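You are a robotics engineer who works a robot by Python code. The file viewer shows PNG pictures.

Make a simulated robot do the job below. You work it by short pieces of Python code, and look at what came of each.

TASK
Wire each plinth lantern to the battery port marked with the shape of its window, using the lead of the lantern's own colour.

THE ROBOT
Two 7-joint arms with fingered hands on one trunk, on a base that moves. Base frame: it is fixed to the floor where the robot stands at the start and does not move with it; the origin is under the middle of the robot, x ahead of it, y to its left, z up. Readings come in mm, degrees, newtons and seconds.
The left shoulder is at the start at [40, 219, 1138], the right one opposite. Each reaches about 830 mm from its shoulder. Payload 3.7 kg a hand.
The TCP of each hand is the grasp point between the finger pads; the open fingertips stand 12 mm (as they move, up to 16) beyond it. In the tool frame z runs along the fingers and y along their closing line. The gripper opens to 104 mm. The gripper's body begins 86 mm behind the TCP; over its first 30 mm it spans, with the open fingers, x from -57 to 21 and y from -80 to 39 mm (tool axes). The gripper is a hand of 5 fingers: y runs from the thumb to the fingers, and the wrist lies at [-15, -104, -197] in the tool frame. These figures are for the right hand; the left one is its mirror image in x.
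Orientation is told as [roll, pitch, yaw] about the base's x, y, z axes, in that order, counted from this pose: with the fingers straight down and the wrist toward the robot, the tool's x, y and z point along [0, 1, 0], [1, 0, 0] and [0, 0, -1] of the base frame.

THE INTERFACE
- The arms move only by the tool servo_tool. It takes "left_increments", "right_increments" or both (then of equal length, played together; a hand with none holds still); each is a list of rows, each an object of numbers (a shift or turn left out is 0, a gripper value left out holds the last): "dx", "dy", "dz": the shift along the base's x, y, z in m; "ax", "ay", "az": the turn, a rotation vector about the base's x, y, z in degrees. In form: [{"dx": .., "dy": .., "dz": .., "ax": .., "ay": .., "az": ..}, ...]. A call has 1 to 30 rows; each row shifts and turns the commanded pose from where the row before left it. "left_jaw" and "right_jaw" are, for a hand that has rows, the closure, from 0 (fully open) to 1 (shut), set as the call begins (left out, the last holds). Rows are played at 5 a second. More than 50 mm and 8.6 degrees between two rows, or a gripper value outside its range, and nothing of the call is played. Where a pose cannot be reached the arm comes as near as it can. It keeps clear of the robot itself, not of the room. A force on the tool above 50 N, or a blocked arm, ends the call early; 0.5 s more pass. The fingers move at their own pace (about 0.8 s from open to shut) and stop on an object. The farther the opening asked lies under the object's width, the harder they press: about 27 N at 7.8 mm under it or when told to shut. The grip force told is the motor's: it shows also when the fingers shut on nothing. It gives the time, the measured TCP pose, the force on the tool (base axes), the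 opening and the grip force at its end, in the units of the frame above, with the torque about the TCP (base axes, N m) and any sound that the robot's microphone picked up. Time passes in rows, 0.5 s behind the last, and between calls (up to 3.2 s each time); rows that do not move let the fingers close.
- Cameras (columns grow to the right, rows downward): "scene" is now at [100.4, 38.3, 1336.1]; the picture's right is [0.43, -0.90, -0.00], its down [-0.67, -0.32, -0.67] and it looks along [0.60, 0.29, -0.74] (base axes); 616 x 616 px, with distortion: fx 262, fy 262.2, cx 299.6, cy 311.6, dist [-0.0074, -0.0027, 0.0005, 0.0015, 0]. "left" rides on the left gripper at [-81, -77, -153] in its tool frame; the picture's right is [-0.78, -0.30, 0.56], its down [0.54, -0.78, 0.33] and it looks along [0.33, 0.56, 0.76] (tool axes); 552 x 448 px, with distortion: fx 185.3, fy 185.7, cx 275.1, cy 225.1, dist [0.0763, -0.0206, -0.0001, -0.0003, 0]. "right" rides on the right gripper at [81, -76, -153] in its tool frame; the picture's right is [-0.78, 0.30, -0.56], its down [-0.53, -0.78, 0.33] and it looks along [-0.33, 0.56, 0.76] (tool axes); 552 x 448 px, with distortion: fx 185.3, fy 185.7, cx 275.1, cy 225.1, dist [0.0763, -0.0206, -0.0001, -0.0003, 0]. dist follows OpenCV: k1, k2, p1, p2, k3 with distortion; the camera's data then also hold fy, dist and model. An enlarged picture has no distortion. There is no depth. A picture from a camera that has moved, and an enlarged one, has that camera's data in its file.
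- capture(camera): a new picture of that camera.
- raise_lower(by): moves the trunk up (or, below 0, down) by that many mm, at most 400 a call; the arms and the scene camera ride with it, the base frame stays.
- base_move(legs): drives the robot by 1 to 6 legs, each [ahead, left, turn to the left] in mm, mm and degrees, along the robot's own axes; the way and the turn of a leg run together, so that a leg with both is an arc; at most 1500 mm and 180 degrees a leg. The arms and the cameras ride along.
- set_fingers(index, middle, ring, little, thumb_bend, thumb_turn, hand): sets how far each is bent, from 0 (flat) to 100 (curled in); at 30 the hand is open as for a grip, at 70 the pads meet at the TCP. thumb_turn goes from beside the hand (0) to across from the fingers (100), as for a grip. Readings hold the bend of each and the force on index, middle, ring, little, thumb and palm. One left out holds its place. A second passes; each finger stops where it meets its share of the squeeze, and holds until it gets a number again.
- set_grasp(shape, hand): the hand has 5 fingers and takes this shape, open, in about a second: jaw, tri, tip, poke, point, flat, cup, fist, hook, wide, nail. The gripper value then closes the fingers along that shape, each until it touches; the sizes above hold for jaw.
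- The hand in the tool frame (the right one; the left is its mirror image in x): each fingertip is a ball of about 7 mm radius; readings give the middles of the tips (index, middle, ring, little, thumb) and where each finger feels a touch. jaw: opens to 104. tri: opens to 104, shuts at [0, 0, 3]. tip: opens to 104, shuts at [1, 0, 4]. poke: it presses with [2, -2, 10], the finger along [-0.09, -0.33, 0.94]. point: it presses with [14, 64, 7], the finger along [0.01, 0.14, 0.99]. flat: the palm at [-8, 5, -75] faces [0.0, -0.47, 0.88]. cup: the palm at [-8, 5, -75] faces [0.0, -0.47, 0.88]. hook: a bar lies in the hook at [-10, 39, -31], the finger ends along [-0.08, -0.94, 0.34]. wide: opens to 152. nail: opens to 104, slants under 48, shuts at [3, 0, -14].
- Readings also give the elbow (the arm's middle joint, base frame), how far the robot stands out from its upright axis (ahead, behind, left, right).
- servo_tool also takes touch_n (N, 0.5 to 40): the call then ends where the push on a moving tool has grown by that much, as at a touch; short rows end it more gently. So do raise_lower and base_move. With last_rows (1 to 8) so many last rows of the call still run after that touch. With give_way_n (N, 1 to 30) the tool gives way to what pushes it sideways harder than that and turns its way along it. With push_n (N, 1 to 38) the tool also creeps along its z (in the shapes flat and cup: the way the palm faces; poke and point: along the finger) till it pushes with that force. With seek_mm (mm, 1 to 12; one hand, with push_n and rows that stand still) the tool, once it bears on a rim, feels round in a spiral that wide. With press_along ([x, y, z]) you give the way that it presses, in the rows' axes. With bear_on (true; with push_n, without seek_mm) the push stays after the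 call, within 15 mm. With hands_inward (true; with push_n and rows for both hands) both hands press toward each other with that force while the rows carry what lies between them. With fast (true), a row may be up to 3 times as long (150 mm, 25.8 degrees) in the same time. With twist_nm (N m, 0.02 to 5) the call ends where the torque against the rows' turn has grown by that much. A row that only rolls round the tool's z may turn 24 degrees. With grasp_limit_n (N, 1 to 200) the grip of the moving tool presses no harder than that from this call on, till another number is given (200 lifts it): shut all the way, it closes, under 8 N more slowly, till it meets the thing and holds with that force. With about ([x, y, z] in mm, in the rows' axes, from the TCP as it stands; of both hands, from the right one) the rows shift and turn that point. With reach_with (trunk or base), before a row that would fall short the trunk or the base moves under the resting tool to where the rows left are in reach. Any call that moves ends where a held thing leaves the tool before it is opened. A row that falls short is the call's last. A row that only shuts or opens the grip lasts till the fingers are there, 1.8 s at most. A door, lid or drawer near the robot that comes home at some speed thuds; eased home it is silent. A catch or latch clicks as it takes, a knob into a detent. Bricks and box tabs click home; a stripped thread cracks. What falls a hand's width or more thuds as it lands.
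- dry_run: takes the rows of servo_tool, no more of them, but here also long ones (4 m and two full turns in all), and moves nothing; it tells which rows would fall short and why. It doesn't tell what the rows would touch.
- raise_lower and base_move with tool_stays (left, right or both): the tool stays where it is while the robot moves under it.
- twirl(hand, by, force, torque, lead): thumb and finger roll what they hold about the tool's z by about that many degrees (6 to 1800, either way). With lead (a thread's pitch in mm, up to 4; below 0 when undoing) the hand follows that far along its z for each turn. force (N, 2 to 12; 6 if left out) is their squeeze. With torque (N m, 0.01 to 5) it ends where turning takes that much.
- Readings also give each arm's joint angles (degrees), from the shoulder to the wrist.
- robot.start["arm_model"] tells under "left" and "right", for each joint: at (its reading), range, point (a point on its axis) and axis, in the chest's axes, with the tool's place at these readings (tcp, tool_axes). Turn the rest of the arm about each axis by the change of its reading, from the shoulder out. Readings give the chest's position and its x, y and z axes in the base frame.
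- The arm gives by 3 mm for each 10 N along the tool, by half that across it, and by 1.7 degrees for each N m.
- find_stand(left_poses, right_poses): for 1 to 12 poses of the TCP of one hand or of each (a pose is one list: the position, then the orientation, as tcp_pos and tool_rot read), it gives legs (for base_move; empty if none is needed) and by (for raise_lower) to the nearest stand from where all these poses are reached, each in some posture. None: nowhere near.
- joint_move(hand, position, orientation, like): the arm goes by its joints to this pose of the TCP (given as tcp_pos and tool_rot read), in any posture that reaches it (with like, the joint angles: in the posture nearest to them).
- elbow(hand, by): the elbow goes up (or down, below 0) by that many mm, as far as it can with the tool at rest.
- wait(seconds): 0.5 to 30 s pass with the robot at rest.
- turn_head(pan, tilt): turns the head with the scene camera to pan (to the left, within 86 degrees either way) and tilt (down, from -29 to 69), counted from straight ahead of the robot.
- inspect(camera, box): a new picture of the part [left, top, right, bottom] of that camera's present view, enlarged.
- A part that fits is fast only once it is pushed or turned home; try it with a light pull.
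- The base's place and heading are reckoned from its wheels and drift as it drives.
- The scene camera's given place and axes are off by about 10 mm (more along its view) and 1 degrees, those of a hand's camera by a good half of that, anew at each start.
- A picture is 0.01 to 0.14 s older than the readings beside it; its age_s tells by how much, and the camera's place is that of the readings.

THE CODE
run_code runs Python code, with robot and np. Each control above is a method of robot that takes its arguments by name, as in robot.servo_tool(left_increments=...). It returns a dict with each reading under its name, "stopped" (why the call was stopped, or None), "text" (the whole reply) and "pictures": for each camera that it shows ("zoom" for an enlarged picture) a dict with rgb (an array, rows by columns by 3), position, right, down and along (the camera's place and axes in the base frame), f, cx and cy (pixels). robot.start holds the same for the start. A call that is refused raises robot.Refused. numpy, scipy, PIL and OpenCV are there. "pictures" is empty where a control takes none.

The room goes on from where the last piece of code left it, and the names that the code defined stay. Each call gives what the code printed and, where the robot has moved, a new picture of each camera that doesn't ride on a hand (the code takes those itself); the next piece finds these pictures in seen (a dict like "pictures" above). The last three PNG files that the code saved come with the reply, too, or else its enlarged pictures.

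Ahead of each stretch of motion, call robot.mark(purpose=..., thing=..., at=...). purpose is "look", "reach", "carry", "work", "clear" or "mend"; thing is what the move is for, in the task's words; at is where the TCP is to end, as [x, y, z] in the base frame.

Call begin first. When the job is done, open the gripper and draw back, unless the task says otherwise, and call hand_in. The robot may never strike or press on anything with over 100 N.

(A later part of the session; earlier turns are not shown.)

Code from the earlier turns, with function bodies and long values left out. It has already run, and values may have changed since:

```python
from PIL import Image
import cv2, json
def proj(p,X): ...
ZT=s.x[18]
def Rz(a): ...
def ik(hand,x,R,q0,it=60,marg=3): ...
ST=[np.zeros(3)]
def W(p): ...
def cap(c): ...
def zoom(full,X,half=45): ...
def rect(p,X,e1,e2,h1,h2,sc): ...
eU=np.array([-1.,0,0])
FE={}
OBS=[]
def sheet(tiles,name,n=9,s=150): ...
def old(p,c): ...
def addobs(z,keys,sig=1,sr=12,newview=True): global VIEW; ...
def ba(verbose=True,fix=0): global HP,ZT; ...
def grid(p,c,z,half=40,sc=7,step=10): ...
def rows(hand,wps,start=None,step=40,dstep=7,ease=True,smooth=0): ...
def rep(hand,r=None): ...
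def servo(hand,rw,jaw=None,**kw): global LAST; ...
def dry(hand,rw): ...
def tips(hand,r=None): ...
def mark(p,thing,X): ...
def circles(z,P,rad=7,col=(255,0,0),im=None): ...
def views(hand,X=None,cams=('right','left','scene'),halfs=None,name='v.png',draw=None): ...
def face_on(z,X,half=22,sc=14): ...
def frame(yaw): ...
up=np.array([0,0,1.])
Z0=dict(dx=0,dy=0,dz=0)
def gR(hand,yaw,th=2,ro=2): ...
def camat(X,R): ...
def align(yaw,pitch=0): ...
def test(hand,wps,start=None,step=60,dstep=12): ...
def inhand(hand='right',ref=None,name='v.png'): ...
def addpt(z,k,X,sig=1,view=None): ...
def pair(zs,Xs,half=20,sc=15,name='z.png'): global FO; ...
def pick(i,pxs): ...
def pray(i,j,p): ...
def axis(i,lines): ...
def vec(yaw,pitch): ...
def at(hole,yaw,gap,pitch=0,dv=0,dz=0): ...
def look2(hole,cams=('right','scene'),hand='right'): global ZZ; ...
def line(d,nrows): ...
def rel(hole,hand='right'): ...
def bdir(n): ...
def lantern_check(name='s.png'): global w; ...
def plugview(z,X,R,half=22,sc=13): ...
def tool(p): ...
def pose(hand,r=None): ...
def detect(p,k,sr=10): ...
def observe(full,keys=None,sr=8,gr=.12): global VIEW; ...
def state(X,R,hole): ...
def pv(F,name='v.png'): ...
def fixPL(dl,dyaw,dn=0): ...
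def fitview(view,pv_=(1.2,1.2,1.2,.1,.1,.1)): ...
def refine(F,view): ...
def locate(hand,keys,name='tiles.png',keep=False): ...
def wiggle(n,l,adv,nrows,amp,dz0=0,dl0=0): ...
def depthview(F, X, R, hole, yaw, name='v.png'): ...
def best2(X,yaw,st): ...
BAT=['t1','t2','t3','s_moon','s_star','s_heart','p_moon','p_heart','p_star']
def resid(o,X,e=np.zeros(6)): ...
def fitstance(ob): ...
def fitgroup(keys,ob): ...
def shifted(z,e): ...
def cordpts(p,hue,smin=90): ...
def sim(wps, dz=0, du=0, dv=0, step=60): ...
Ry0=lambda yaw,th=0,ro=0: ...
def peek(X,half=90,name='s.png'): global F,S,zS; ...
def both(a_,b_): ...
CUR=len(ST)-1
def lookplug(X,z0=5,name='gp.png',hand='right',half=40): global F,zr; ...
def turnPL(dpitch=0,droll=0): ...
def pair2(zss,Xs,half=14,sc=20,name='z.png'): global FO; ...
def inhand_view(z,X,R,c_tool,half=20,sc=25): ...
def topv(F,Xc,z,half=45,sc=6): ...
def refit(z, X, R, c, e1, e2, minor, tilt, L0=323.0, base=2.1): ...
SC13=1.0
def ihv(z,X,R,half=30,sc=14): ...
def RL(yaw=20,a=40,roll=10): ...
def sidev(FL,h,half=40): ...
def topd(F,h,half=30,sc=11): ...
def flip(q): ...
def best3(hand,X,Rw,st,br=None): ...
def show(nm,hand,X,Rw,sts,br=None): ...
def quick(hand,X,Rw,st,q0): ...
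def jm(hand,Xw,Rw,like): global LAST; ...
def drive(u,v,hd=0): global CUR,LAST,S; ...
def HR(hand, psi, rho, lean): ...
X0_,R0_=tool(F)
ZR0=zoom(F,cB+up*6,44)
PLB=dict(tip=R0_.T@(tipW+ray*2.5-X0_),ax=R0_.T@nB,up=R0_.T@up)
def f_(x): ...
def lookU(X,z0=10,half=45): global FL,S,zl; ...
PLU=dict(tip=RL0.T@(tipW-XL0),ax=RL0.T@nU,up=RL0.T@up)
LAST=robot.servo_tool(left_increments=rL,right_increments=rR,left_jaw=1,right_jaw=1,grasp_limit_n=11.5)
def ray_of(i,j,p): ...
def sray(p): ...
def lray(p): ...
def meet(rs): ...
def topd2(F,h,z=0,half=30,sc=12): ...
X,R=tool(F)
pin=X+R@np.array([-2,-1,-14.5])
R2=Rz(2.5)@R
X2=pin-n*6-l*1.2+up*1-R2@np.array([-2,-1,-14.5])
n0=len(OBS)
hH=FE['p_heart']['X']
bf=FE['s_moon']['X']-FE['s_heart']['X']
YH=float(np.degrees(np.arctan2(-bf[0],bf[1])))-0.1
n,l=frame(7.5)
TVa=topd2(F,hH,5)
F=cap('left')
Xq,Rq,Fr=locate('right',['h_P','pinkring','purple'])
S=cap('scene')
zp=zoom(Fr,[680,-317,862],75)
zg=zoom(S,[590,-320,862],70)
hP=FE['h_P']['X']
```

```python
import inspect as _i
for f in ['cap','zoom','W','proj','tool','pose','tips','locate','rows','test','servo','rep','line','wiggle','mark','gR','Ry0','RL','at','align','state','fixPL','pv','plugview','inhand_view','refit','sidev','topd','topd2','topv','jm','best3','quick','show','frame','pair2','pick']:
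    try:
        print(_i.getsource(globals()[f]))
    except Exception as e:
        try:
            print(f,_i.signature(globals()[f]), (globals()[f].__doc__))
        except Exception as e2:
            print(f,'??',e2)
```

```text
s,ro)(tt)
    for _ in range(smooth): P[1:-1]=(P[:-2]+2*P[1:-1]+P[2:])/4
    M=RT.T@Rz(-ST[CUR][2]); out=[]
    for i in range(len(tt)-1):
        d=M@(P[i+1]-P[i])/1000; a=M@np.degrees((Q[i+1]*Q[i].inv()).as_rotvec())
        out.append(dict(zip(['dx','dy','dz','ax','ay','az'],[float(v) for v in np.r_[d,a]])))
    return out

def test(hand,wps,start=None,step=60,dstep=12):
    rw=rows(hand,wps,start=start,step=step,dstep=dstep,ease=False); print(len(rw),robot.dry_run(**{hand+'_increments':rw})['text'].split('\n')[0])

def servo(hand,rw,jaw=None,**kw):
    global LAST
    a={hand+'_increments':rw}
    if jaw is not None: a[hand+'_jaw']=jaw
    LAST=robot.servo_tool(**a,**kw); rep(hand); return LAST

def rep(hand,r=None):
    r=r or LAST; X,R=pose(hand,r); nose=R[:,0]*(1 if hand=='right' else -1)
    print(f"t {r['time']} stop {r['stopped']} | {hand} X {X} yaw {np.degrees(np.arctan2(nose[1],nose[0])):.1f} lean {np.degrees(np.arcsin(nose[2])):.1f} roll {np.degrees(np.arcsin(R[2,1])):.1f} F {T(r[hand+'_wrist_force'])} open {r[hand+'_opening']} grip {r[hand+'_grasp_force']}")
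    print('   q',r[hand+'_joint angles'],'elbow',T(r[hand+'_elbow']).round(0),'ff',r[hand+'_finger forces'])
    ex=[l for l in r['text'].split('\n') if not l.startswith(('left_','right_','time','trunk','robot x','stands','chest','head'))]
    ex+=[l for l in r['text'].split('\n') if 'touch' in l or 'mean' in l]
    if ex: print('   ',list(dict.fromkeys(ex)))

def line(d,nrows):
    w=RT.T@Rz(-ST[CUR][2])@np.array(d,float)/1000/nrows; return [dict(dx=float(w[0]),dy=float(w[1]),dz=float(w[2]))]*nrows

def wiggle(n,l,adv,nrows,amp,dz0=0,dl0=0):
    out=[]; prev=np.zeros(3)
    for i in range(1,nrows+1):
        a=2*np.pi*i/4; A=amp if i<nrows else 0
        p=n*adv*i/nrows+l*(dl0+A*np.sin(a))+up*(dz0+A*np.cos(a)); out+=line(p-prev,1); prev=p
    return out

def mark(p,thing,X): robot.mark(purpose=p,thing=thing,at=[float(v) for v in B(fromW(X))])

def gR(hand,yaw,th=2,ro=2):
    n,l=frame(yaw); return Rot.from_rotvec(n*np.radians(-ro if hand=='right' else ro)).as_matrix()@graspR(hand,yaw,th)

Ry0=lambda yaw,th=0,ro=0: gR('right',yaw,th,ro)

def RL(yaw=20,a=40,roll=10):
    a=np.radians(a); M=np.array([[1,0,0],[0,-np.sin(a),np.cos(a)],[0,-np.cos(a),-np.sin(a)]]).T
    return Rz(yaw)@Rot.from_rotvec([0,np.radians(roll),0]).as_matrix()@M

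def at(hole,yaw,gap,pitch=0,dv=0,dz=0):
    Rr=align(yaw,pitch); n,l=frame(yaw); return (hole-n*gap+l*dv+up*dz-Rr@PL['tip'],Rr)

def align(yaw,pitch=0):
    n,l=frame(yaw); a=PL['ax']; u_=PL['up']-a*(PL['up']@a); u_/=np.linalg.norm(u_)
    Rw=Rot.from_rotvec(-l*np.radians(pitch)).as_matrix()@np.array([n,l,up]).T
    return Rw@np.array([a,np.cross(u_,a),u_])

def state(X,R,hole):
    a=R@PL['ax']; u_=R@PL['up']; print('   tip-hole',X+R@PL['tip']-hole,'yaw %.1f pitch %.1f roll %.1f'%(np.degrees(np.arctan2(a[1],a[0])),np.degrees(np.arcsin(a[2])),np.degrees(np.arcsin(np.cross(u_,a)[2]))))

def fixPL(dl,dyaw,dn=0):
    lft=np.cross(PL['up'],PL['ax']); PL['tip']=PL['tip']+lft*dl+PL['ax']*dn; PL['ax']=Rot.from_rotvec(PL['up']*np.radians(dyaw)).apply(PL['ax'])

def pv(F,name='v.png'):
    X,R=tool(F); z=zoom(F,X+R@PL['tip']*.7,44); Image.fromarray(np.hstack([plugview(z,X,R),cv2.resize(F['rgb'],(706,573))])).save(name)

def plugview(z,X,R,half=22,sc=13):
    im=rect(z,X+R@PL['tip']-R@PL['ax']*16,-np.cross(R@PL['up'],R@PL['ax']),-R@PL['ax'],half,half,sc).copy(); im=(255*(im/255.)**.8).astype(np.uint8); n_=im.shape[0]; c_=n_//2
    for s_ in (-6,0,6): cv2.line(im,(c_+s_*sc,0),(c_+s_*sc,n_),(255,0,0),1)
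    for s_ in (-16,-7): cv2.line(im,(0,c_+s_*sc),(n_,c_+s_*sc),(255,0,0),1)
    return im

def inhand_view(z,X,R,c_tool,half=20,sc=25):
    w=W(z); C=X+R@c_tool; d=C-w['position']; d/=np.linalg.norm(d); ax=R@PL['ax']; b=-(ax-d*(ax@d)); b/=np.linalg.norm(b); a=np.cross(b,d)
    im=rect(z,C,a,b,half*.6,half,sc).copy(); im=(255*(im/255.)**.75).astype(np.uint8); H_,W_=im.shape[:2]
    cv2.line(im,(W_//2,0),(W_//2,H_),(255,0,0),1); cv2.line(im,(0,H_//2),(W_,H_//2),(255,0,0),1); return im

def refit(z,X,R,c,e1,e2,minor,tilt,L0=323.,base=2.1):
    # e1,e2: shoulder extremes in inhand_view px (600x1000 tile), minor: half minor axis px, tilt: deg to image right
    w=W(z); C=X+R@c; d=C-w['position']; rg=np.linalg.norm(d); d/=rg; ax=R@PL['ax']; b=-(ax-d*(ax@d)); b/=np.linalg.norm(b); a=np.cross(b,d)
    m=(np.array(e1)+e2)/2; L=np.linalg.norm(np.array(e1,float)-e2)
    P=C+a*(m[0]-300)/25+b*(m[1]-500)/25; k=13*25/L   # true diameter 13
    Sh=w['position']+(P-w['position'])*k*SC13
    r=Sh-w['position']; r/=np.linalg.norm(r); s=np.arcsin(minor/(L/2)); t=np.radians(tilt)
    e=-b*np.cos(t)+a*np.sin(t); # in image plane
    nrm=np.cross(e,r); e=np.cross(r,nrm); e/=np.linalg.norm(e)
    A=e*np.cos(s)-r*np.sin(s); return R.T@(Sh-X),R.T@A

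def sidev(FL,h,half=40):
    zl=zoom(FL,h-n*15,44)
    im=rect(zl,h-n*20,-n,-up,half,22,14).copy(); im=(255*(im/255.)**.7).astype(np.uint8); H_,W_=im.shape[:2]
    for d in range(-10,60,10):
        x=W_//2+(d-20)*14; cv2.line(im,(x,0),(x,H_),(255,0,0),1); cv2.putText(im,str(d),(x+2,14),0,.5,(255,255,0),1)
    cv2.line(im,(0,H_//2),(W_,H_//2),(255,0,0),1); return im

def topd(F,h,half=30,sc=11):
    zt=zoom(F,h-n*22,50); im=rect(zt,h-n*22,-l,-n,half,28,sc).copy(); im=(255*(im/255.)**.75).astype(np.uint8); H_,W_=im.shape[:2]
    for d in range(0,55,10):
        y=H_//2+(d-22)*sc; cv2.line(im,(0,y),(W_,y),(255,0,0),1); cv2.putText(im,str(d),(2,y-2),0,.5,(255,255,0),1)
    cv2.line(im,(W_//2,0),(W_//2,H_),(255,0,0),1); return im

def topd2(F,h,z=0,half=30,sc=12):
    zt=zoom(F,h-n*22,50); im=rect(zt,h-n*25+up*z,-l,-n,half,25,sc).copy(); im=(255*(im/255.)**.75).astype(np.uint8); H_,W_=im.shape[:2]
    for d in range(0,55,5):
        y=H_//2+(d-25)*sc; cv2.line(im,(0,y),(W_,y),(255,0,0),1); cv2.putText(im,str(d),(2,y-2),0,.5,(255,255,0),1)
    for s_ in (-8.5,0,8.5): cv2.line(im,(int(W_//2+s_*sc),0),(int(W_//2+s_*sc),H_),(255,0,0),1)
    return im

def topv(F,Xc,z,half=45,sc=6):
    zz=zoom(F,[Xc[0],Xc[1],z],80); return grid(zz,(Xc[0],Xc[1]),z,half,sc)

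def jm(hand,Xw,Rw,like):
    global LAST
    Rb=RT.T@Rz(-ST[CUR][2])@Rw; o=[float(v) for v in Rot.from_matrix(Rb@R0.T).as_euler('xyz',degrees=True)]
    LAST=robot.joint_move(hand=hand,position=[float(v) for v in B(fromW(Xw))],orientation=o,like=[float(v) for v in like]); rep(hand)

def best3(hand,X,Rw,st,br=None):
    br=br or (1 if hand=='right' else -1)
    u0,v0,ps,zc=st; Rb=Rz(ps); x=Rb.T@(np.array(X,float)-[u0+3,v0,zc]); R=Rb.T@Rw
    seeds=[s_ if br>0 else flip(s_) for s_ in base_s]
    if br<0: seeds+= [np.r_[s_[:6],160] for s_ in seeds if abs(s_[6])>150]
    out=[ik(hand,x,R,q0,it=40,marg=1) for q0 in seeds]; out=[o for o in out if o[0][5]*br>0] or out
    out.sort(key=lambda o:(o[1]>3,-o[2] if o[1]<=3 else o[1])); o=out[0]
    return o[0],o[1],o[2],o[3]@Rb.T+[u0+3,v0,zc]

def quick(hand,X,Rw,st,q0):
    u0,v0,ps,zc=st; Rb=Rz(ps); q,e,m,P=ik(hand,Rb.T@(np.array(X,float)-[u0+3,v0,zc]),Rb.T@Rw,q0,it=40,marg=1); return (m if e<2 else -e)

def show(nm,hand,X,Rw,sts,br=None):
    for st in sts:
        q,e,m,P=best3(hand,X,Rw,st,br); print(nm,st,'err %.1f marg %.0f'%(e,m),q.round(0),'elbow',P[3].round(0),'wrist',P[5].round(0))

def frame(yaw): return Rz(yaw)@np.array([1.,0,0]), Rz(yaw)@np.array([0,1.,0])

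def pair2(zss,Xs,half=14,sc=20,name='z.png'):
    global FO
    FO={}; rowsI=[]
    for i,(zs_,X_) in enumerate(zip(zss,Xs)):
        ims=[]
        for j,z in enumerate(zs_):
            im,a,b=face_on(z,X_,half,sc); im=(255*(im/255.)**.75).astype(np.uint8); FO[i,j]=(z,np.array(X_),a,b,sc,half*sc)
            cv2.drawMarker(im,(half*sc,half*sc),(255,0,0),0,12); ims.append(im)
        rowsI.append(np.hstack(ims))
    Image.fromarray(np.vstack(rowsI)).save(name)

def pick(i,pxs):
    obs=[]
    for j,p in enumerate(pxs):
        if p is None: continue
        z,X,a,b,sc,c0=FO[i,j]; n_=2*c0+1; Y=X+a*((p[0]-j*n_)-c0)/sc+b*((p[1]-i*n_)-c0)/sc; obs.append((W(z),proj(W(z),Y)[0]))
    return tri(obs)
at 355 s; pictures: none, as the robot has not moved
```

```python
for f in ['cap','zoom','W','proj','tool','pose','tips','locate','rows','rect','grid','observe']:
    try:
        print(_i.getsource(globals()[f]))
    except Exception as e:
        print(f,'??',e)
rep('left'); rep('right')
print(PLB); print(PLU); print(hP, ST[CUR], SC13)
print({k:np.round(v,1) for k,v in FE.items()})
```

```text
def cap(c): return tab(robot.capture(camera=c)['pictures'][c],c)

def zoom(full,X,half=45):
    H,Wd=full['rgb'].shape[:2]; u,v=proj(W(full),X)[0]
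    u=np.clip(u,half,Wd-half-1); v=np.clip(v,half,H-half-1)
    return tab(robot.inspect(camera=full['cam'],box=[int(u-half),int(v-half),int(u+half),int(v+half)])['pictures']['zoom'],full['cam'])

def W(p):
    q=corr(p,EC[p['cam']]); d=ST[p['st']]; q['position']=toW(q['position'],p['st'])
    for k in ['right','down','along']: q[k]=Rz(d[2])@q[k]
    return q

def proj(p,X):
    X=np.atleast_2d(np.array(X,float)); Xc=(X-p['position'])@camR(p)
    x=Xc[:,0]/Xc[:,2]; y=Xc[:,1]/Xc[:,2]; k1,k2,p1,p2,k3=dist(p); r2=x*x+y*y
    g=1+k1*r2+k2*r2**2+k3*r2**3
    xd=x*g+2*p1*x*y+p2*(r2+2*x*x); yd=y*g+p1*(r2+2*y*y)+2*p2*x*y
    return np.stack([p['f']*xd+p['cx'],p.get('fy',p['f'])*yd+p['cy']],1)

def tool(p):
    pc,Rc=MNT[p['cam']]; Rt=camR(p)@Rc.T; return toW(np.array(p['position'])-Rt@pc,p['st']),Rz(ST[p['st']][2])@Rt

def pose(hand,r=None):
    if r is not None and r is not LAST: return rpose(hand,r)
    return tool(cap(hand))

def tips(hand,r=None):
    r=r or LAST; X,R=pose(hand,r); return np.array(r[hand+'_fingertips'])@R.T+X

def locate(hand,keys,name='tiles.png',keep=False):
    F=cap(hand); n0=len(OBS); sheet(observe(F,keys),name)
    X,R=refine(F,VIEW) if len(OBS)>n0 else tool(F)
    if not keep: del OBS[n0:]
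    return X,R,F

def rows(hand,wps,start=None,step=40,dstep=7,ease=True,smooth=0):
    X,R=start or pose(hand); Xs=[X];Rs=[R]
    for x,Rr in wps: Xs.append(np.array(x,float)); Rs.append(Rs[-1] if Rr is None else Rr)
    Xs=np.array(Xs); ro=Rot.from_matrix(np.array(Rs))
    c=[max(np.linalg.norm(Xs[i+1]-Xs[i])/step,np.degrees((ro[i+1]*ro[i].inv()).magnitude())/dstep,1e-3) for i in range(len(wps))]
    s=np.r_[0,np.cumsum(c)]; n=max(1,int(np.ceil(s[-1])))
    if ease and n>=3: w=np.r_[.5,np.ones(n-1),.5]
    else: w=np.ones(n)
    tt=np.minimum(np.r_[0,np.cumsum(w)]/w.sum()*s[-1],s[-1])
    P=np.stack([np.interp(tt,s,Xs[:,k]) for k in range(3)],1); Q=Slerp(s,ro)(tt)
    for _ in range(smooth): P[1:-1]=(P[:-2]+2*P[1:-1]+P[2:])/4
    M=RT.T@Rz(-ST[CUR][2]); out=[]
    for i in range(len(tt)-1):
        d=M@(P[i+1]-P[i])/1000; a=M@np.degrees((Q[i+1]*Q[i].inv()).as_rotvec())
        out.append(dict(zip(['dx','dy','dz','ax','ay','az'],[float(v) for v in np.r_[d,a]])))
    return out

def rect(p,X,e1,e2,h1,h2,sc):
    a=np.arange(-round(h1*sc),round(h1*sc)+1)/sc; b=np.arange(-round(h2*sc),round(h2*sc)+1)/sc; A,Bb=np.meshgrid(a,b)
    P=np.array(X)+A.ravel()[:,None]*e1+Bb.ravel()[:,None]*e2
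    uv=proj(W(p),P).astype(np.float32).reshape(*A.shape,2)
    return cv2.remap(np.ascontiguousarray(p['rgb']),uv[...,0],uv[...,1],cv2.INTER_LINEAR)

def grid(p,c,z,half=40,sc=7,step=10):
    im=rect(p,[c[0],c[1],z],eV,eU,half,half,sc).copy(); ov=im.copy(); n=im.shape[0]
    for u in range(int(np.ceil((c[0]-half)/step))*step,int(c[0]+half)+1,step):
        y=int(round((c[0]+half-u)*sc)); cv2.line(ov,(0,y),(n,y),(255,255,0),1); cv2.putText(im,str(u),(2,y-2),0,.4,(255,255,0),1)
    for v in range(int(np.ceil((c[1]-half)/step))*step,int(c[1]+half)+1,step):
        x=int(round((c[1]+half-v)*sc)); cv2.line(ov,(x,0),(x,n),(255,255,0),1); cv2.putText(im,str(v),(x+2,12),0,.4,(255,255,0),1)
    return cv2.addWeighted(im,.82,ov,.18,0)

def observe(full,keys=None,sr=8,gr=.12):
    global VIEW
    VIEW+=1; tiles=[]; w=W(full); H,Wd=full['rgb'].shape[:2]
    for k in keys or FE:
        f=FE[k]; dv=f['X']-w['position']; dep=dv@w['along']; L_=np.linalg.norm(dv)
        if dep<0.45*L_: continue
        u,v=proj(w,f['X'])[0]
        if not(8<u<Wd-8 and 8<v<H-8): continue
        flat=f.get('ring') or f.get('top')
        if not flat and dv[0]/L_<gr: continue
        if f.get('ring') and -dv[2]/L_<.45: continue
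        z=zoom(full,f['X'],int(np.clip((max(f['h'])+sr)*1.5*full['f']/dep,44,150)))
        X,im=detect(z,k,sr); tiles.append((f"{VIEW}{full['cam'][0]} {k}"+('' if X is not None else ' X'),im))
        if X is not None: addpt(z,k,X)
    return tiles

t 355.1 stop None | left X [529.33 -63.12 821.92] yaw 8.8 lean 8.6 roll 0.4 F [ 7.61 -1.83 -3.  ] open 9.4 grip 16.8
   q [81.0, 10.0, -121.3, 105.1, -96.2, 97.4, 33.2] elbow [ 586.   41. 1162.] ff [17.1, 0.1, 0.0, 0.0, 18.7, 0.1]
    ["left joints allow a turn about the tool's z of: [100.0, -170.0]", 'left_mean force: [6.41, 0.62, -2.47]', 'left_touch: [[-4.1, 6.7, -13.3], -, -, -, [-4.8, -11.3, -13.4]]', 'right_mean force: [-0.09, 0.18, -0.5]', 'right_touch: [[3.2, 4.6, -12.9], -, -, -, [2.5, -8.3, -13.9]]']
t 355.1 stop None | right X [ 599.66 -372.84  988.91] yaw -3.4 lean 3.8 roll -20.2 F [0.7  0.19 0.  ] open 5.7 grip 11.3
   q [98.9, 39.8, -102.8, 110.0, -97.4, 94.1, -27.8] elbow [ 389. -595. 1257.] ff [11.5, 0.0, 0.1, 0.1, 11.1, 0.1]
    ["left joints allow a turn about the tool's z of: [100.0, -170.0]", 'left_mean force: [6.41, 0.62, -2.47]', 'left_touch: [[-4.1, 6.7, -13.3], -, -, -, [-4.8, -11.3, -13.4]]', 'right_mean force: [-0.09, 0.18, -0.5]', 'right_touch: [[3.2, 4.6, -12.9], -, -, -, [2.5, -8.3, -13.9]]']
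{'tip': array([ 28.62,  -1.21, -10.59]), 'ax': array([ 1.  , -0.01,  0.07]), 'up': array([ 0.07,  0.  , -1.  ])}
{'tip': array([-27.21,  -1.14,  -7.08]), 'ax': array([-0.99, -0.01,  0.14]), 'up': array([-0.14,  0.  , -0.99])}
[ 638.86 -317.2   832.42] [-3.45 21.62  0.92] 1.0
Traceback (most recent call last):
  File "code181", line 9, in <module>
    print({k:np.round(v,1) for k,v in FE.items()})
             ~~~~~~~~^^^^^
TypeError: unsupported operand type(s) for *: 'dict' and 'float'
at 355 s; pictures: none, as the robot has not moved
```

```python
n,l=frame(7.5)
X,R=pose('left')
mark('clear','pink lead, battery end',X+n*3-n*10+up*70)
rw=line(n*3,1)+Z0*2 if isinstance(Z0,list) else None
print(type(Z0),Z0)
```

```text
<class 'dict'> {'dx': 0, 'dy': 0, 'dz': 0}
at 355 s; pictures: none, as the robot has not moved
```

```python
servo('left',line(n*3.5,1)+[Z0],jaw=0.72)
X,R=pose('left')
servo('left',rows('left',[(X+up*20,None),(X-n*8+up*70,None)],step=30))
FL=cap('left'); FS=cap('scene')
z1=zoom(FL,[535,-65,832],90); z2=zoom(FS,[560,-40,840],70)
Image.fromarray(np.hstack([cv2.resize(z1['rgb'],(700,700)),cv2.resize(z2['rgb'],(700,700))])).save('v.png')
```

```text
t 356.0 stop None | left X [527.44 -63.13 822.3 ] yaw 8.8 lean 8.4 roll 0.4 F [ 0.37 -1.39 -0.4 ] open 30.9 grip 0.0
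   q [81.1, 10.2, -121.3, 105.0, -96.0, 97.3, 32.8] elbow [ 585.   46. 1162.] ff [1.1, 0.0, 0.1, 0.0, 0.1, 0.0]
    ["left joints allow a turn about the tool's z of: [100.0, -170.0]", 'left_touch: [[-0.6, 46.1, -17.3], -, -, -, -]', 'right_touch: [[2.7, 4.4, -13.0], -, -, -, [3.3, -8.2, -13.6]]']
t 358.0 stop None | left X [519.19 -64.11 891.47] yaw 8.8 lean 8.4 roll 0.4 F [0.29 0.22 0.  ] open 29.7 grip 0.1
   q [88.2, 12.2, -115.3, 113.6, -88.1, 102.7, 36.2] elbow [ 592.   55. 1202.] ff [0.0, 0.0, 0.0, 0.0, 0.1, 0.0]
    ["left joints allow a turn about the tool's z of: [110.0, -160.0]", 'right_touch: [[3.4, 3.8, -13.2], -, -, -, [3.2, -7.9, -14.2]]']
at 358 s; pictures: scene, v.png
```

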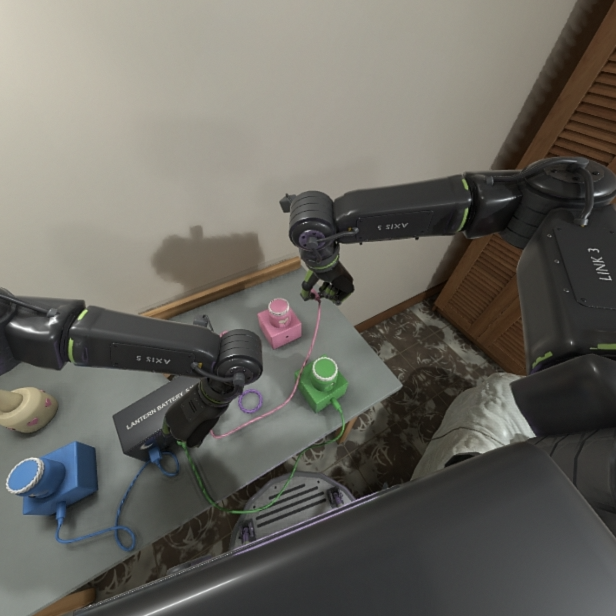

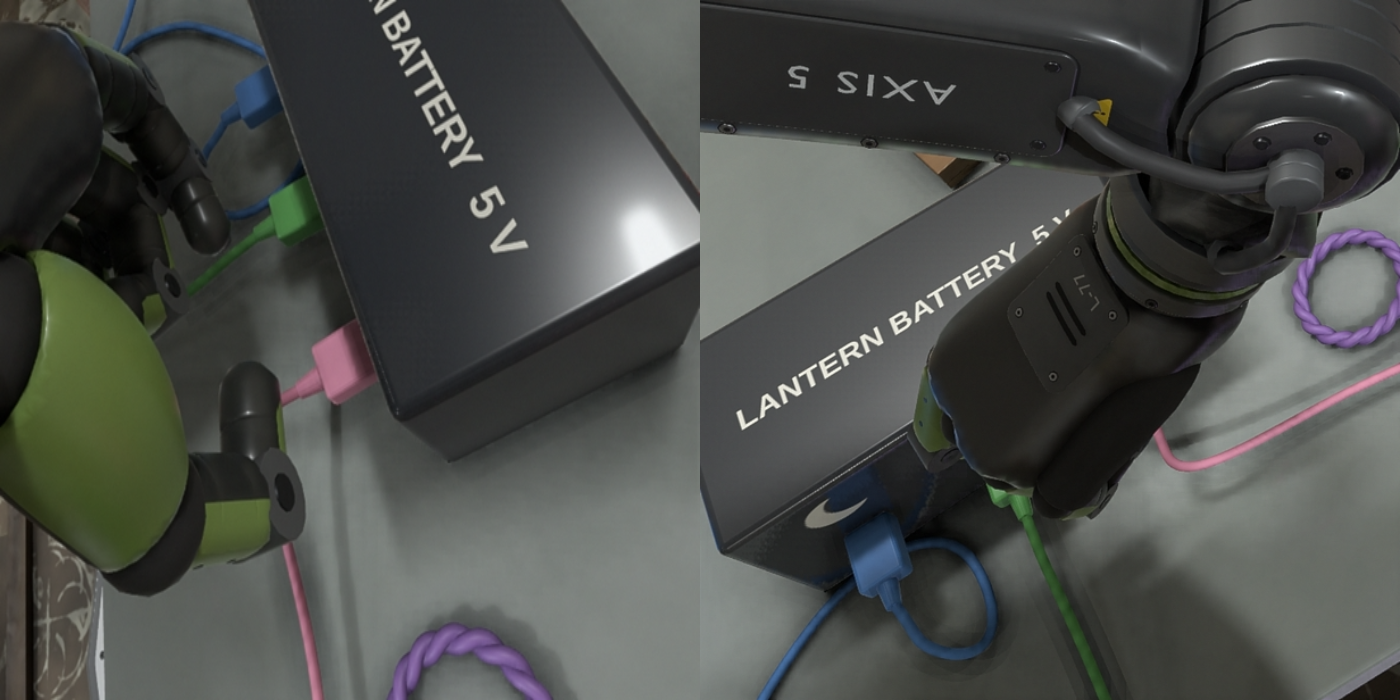

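```python
PL=PLB
FR=cap('right'); X,R=tool(FR); c=PL['tip']-16*PL['ax']
ZR1=zoom(FR,X+R@c,44); X1_,R1_=X,R
im0=inhand_view(ZR0,X0_,R0_,c); im1=inhand_view(ZR1,X,R,c)
Image.fromarray(np.hstack([im0,im1,cv2.resize(FR['rgb'],(1232,1001))[:,300:1000]])).save('v.png')
zs=zoom(FS,X+R@c,44); zl=zoom(FL,X+R@c,44)
print(proj(W(FL),X+R@c))
Image.fromarray(np.hstack([cv2.resize(zs['rgb'],(700,700)),cv2.resize(FL['rgb'],(862,700))])).save('z.png')
print(np.array(LAST['right_fingertips']))
```

```text
[[154.87 -96.72]]
[[  4.    7.7 -14.3]
 [ -7.6  -2.8 -58. ]
 [-25.8  -4.4 -65.1]
 [-37.4  -5.4 -70.9]
 [  3.1 -12.7 -14.9]]
at 358 s; pictures: v.png, z.png
```

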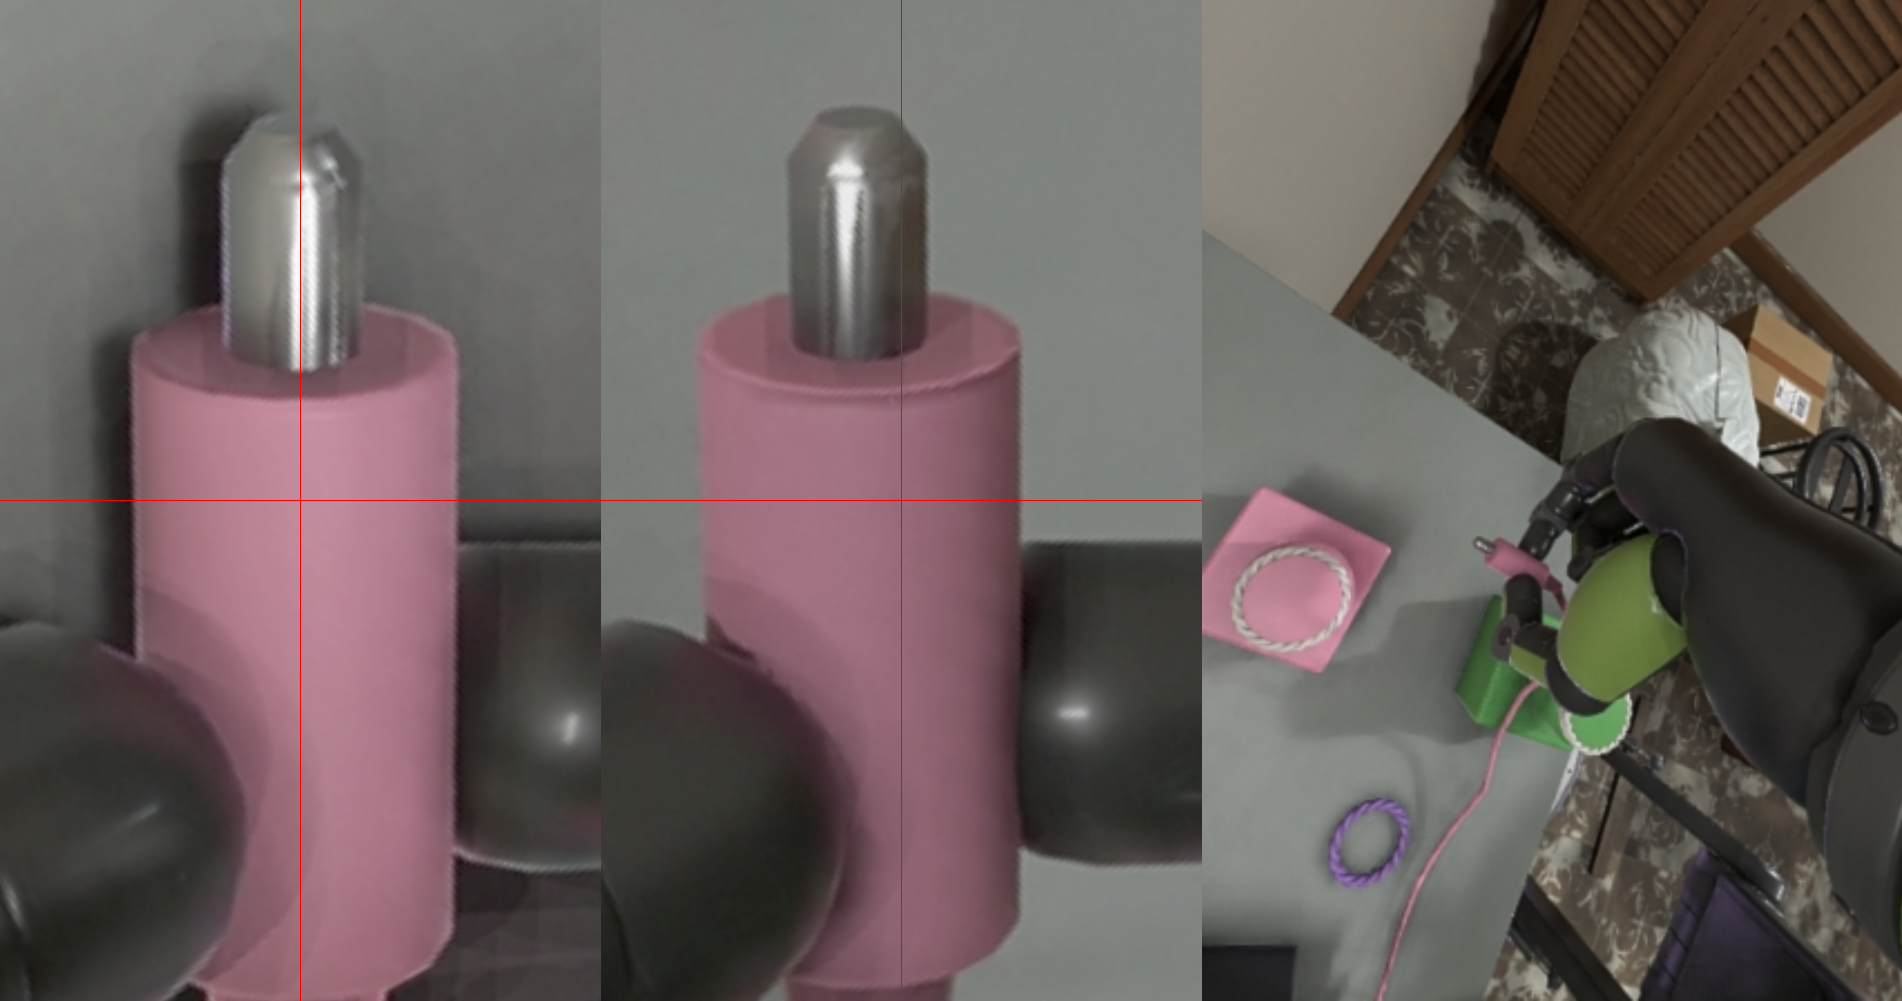

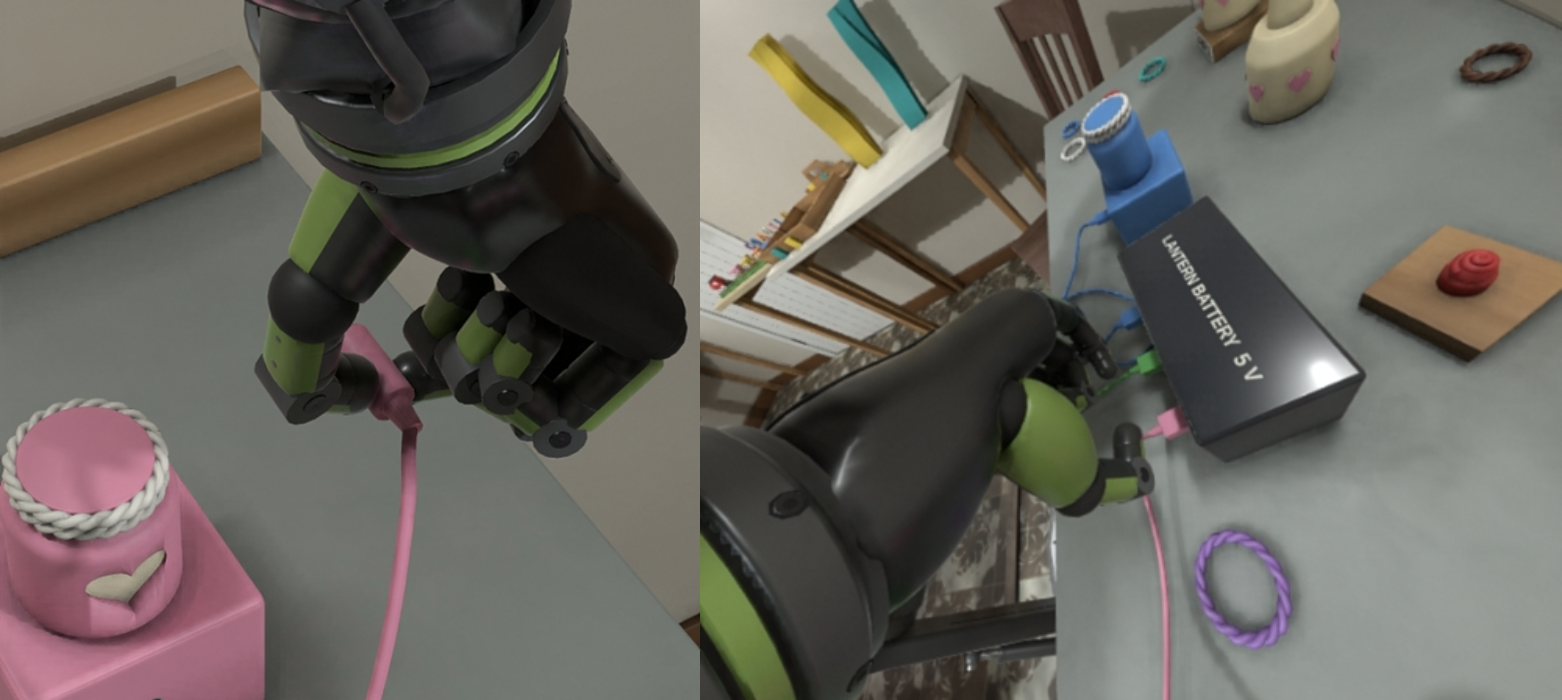

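```python
def edges(im,ys):
    f=im.astype(float); r=f[...,0]-f[...,1]
    out=[]
    for y in ys:
        p=r[y-4:y+5].mean(0); p[298:303]=p[296]; th=np.percentile(p[200:400],50)*.5
        idx=np.where(p>th)[0]; out.append((y,idx[0],idx[-1],idx[-1]-idx[0],(idx[0]+idx[-1])/2))
    return out
for im in (im0,im1): print(edges(im,[370,420,470,520,570]))
a0=refit(ZR0,X0_,R0_,c,(133,350),(457,352),48,-0.3); a1=refit(ZR1,X1_,R1_,c,(100,345),(420,338),50,-0.5)
print(a0,a1,a1[0]-a0[0])
print(R1_.T@(W(ZR1)['position']-X1_))
# left path test
print(robot.dry_run.__doc__)
```

```text
[(370, np.int64(129), np.int64(460), np.int64(331), np.float64(294.5)), (420, np.int64(136), np.int64(455), np.int64(319), np.float64(295.5)), (470, np.int64(138), np.int64(455), np.int64(317), np.float64(296.5)), (520, np.int64(139), np.int64(455), np.int64(316), np.float64(297.0)), (570, np.int64(140), np.int64(455), np.int64(315), np.float64(297.5))]
[(370, np.int64(97), np.int64(415), np.int64(318), np.float64(256.0)), (420, np.int64(99), np.int64(414), np.int64(315), np.float64(256.5)), (470, np.int64(101), np.int64(414), np.int64(313), np.float64(257.5)), (520, np.int64(102), np.int64(413), np.int64(311), np.float64(257.5)), (570, np.int64(104), np.int64(416), np.int64(312), np.float64(260.0))]
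(array([17.92, -0.07, -9.02]), array([ 1.  , -0.01,  0.09])) (array([17.42, -0.25, -6.44]), array([ 1.  , -0.02,  0.07])) [-0.5  -0.18  2.59]
[  82.66  -81.72 -152.76]
None
at 358 s; pictures: none, as the robot has not moved
```

```python
PL={k:v.copy() for k,v in PLB.items()}; PL['tip']=PL['tip']+np.array([-.2,-.8,1.2])
XL,RLn=pose('left')
RF=RL(18,47,10)
wl=[(np.array([545,-70,945.]),RL(-140,90,-4)),(np.array([610,-100,975.]),RL(-90,82,0)),(np.array([700,-165,960.]),RL(-35,66,5)),(np.array([762,-240,905.]),RL(5,52,9)),(np.array([768,-292,848.]),RF)]
test('left',wl)
st=(189,-115,-11,1225)
q=np.array(LAST['left_joint angles'])
for X_,R_ in wl:
    u0,v0,ps,zc=st; Rb=Rz(ps); q,e,m,P=ik('left',Rb.T@(X_-[u0+3,v0,zc]),Rb.T@R_,q,it=60,marg=1); P=P@Rb.T+[u0+3,v0,zc]
    print(q.round(0),'err %.1f marg %.0f'%(e,m),'elbow',P[3].round(0),'wrist',P[5].round(0),'cam',(X_+R_@np.array([-81,-77,-153])).round(0))
XR,RR=pose('right'); print('right cam',XR+RR@np.array([81,-76,-153]),'wrist',XR+RR@np.array([-15,-104,-197]))
```

```text
17 every row is in reach
[  97.   19. -114.  100.  -62.   95.   34.] err 0.0 marg 20 elbow [ 588.  120. 1255.] wrist [ 611. -151. 1143.] cam [ 665.  -70. 1092.]
[  91.   21. -106.   72.  -45.   99.   60.] err 0.0 marg 16 elbow [ 589.  126. 1226.] wrist [ 741. -115. 1156.] cam [ 708.  -19. 1116.]
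[ 76.  19. -87.  45. -37.  86.  86.] err 0.0 marg 29 elbow [ 581.  120. 1152.] wrist [ 823.  -37. 1096.] cam [ 718.  -16. 1075.]
[ 59.  21. -75.  52. -31.  45.  93.] err 0.0 marg 44 elbow [ 550.  137. 1076.] wrist [773. -35. 993.] cam [680. -92. 990.]
[ 49.  12. -67.  46. -25.  31.  79.] err 0.0 marg 35 elbow [ 519.   92. 1024.] wrist [729. -83. 917.] cam [ 652. -161.  921.]
right cam [ 670.49 -356.14 1164.05] wrist [ 572.16 -339.35 1208.6 ]
at 358 s; pictures: scene
```

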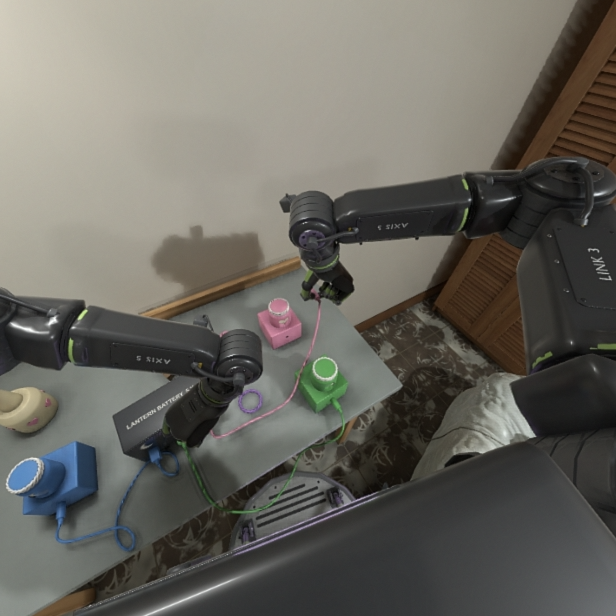

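```python
RF=RL(18,49,10)
mark('reach','pink lantern (steady it from behind)',[747,-298,842])
LAST=robot.set_grasp(shape='poke',hand='left'); rep('left'); print(np.array(LAST['left_fingertips']))
wl=[(np.array([540,-70,945.]),RL(-145,90,-4)),(np.array([595,-100,975.]),RL(-90,84,0)),(np.array([680,-165,975.]),RL(-32,69,5)),(np.array([750,-232,920.]),RL(5,55,9)),(np.array([764,-268,876.]),RF)]
rw=rows('left',wl,step=40,dstep=8,smooth=1); print(len(rw),robot.dry_run(left_increments=rw[:30])['text'].split('\n')[0])
```

```text
t 359.6 stop None | left X [519.3  -64.17 891.51] yaw 8.8 lean 8.4 roll 0.4 F [ 0.19 -0.38  0.  ] open 0.1 grip 0.0
   q [88.2, 12.2, -115.3, 113.6, -88.1, 102.7, 36.2] elbow [ 592.   55. 1202.] ff [0.0, 0.1, 0.0, 0.1, 0.0, 0.1]
    ['right_touch: [[3.0, 3.9, -12.4], -, -, -, [3.2, -7.5, -14.0]]']
[[ -2.8  -4.    0.7]
 [  9.6  -3.  -45. ]
 [ 24.6  -6.4 -52.9]
 [ 39.   -8.5 -55.9]
 [-14.5   2.8 -35.3]]
27 every row is in reach
at 360 s; pictures: scene
```

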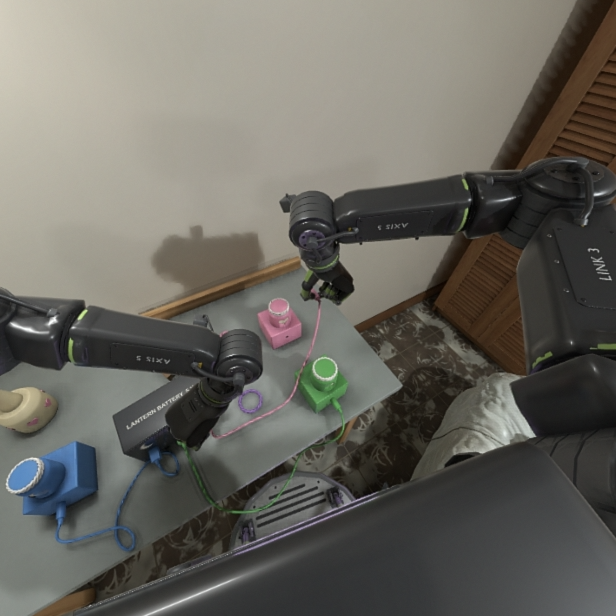

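```python
servo('left',rw)
FL=cap('left'); FR=cap('right'); FS=cap('scene')
Image.fromarray(np.hstack([cv2.resize(FL['rgb'],(986,800)),cv2.resize(FR['rgb'],(986,800))])).save('v.png')
print([k for k in FE])
```

```text
t 365.6 stop None | left X [ 764.9  -269.36  875.38] yaw -162.0 lean 10.2 roll 40.0 F [ 0.31 -0.32 -0.6 ] open 0.1 grip 0.1
   q [54.3, 21.5, -77.8, 58.8, -16.6, 24.5, 82.5] elbow [ 539.  115. 1057.] ff [0.0, 0.0, 0.0, 0.1, 0.0, 0.0]
    ["left joints allow a turn about the tool's z of: [40.0, -180.0]", 'right_touch: [[4.7, 3.5, -13.1], -, -, -, [3.8, -8.3, -13.9]]']
['purple', 'pinkring', 'yellow', 'brown', 'greenring', 'teal', 'red', 'orange', 'bluering', 'white', 's_moon', 'p_moon', 's_star', 'p_star', 's_heart', 'p_heart', 'h_B', 'h_P', 'h_G', 't1', 't2', 't3']
at 366 s; pictures: scene, v.png
```

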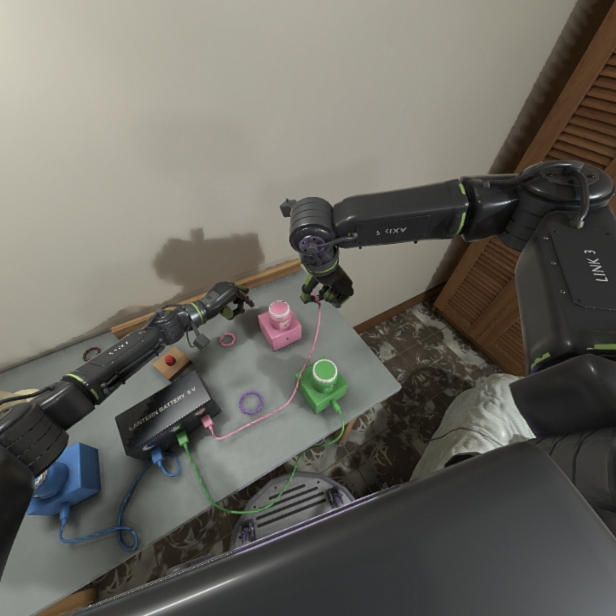

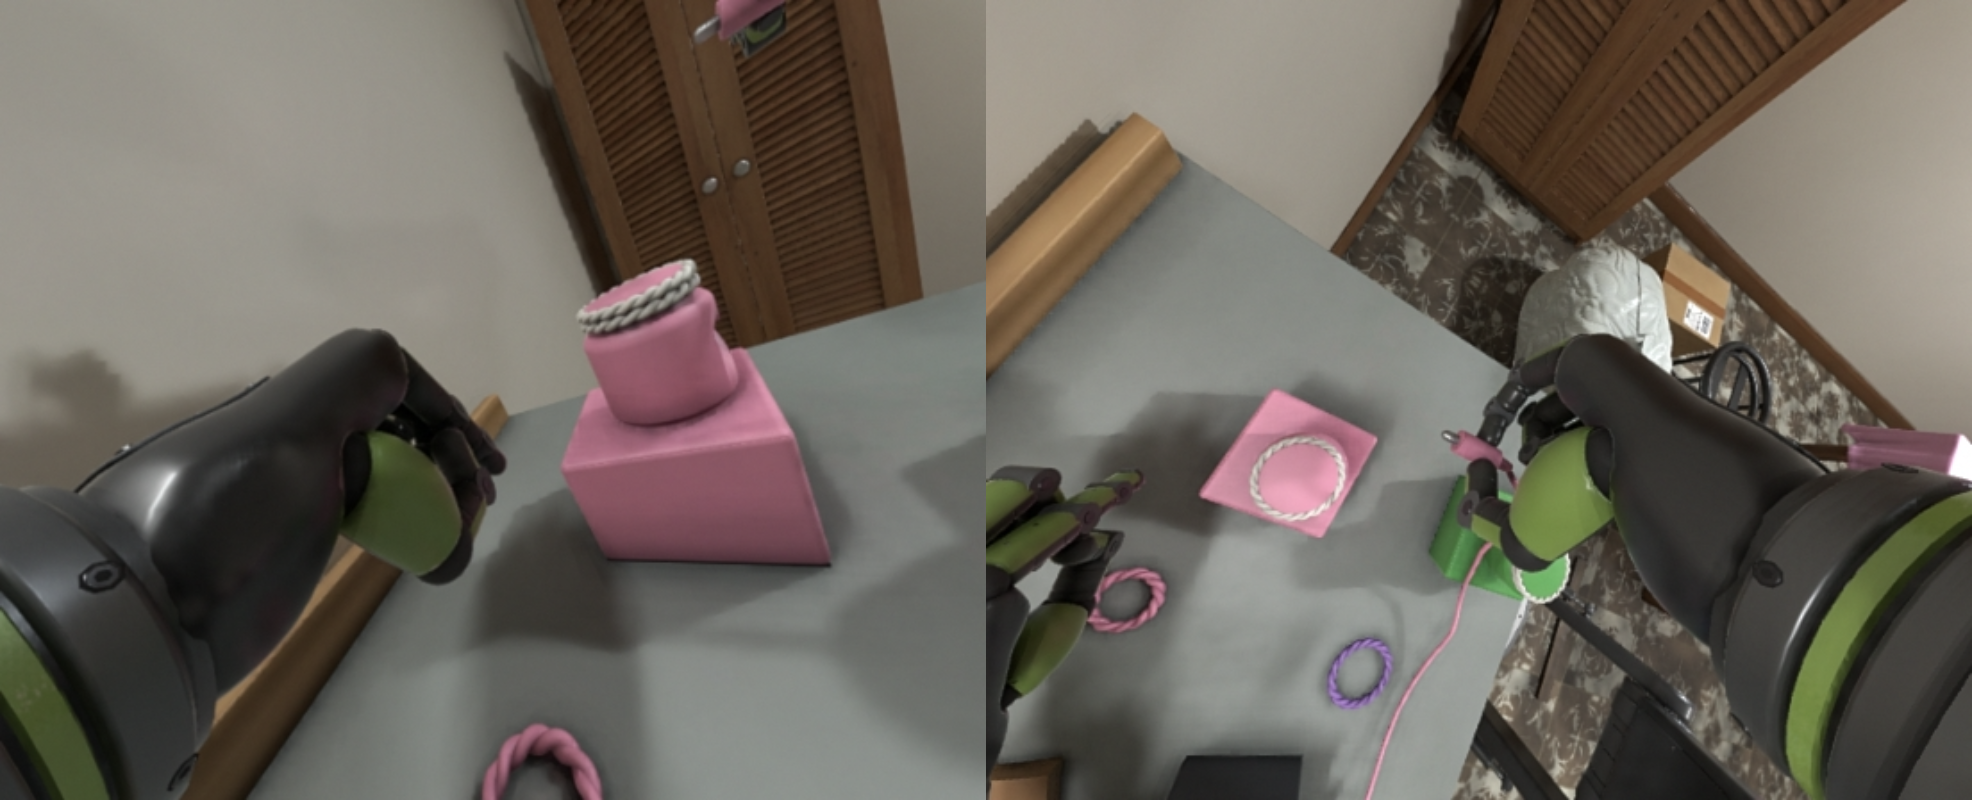

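```python
n,l=frame(0.1)
XR,RR=tool(FR); XL,RLn=tool(FL)
print(tips('left').round(0))
zl=zoom(FL,XR+RR@(PL['tip']-10*PL['ax']),44)
imL=inhand_view(zl,XR,RR,PL['tip']-16*PL['ax'],half=20,sc=20)
zr=zoom(FR,[683,-317,862],70); g1=grid(zr,(683,-317),862,66,6)
zl2=zoom(FL,[683,-273,835],100); g2=rect(zl2,[683,-273,840],-eU if False else np.array([-1.,0,0]),np.array([0,0,-1.]),60,66,6).copy()
for u in (639,727.5): x=int((743-u)*6); cv2.line(g2,(x,0),(x,800),(255,255,0),1)
for z in (800,862): y=int((906-z)*6); cv2.line(g2,(0,y),(800,y),(255,255,0),1)
Image.fromarray(np.hstack([imL[:793],g1[:793],g2[:793]])[:,:1999]).save('v.png')
```

```text
[[ 763. -273.  873.]
 [ 769. -233.  906.]
 [ 782. -221.  907.]
 [ 794. -211.  910.]
 [ 756. -242.  905.]]
at 366 s; pictures: v.png
```

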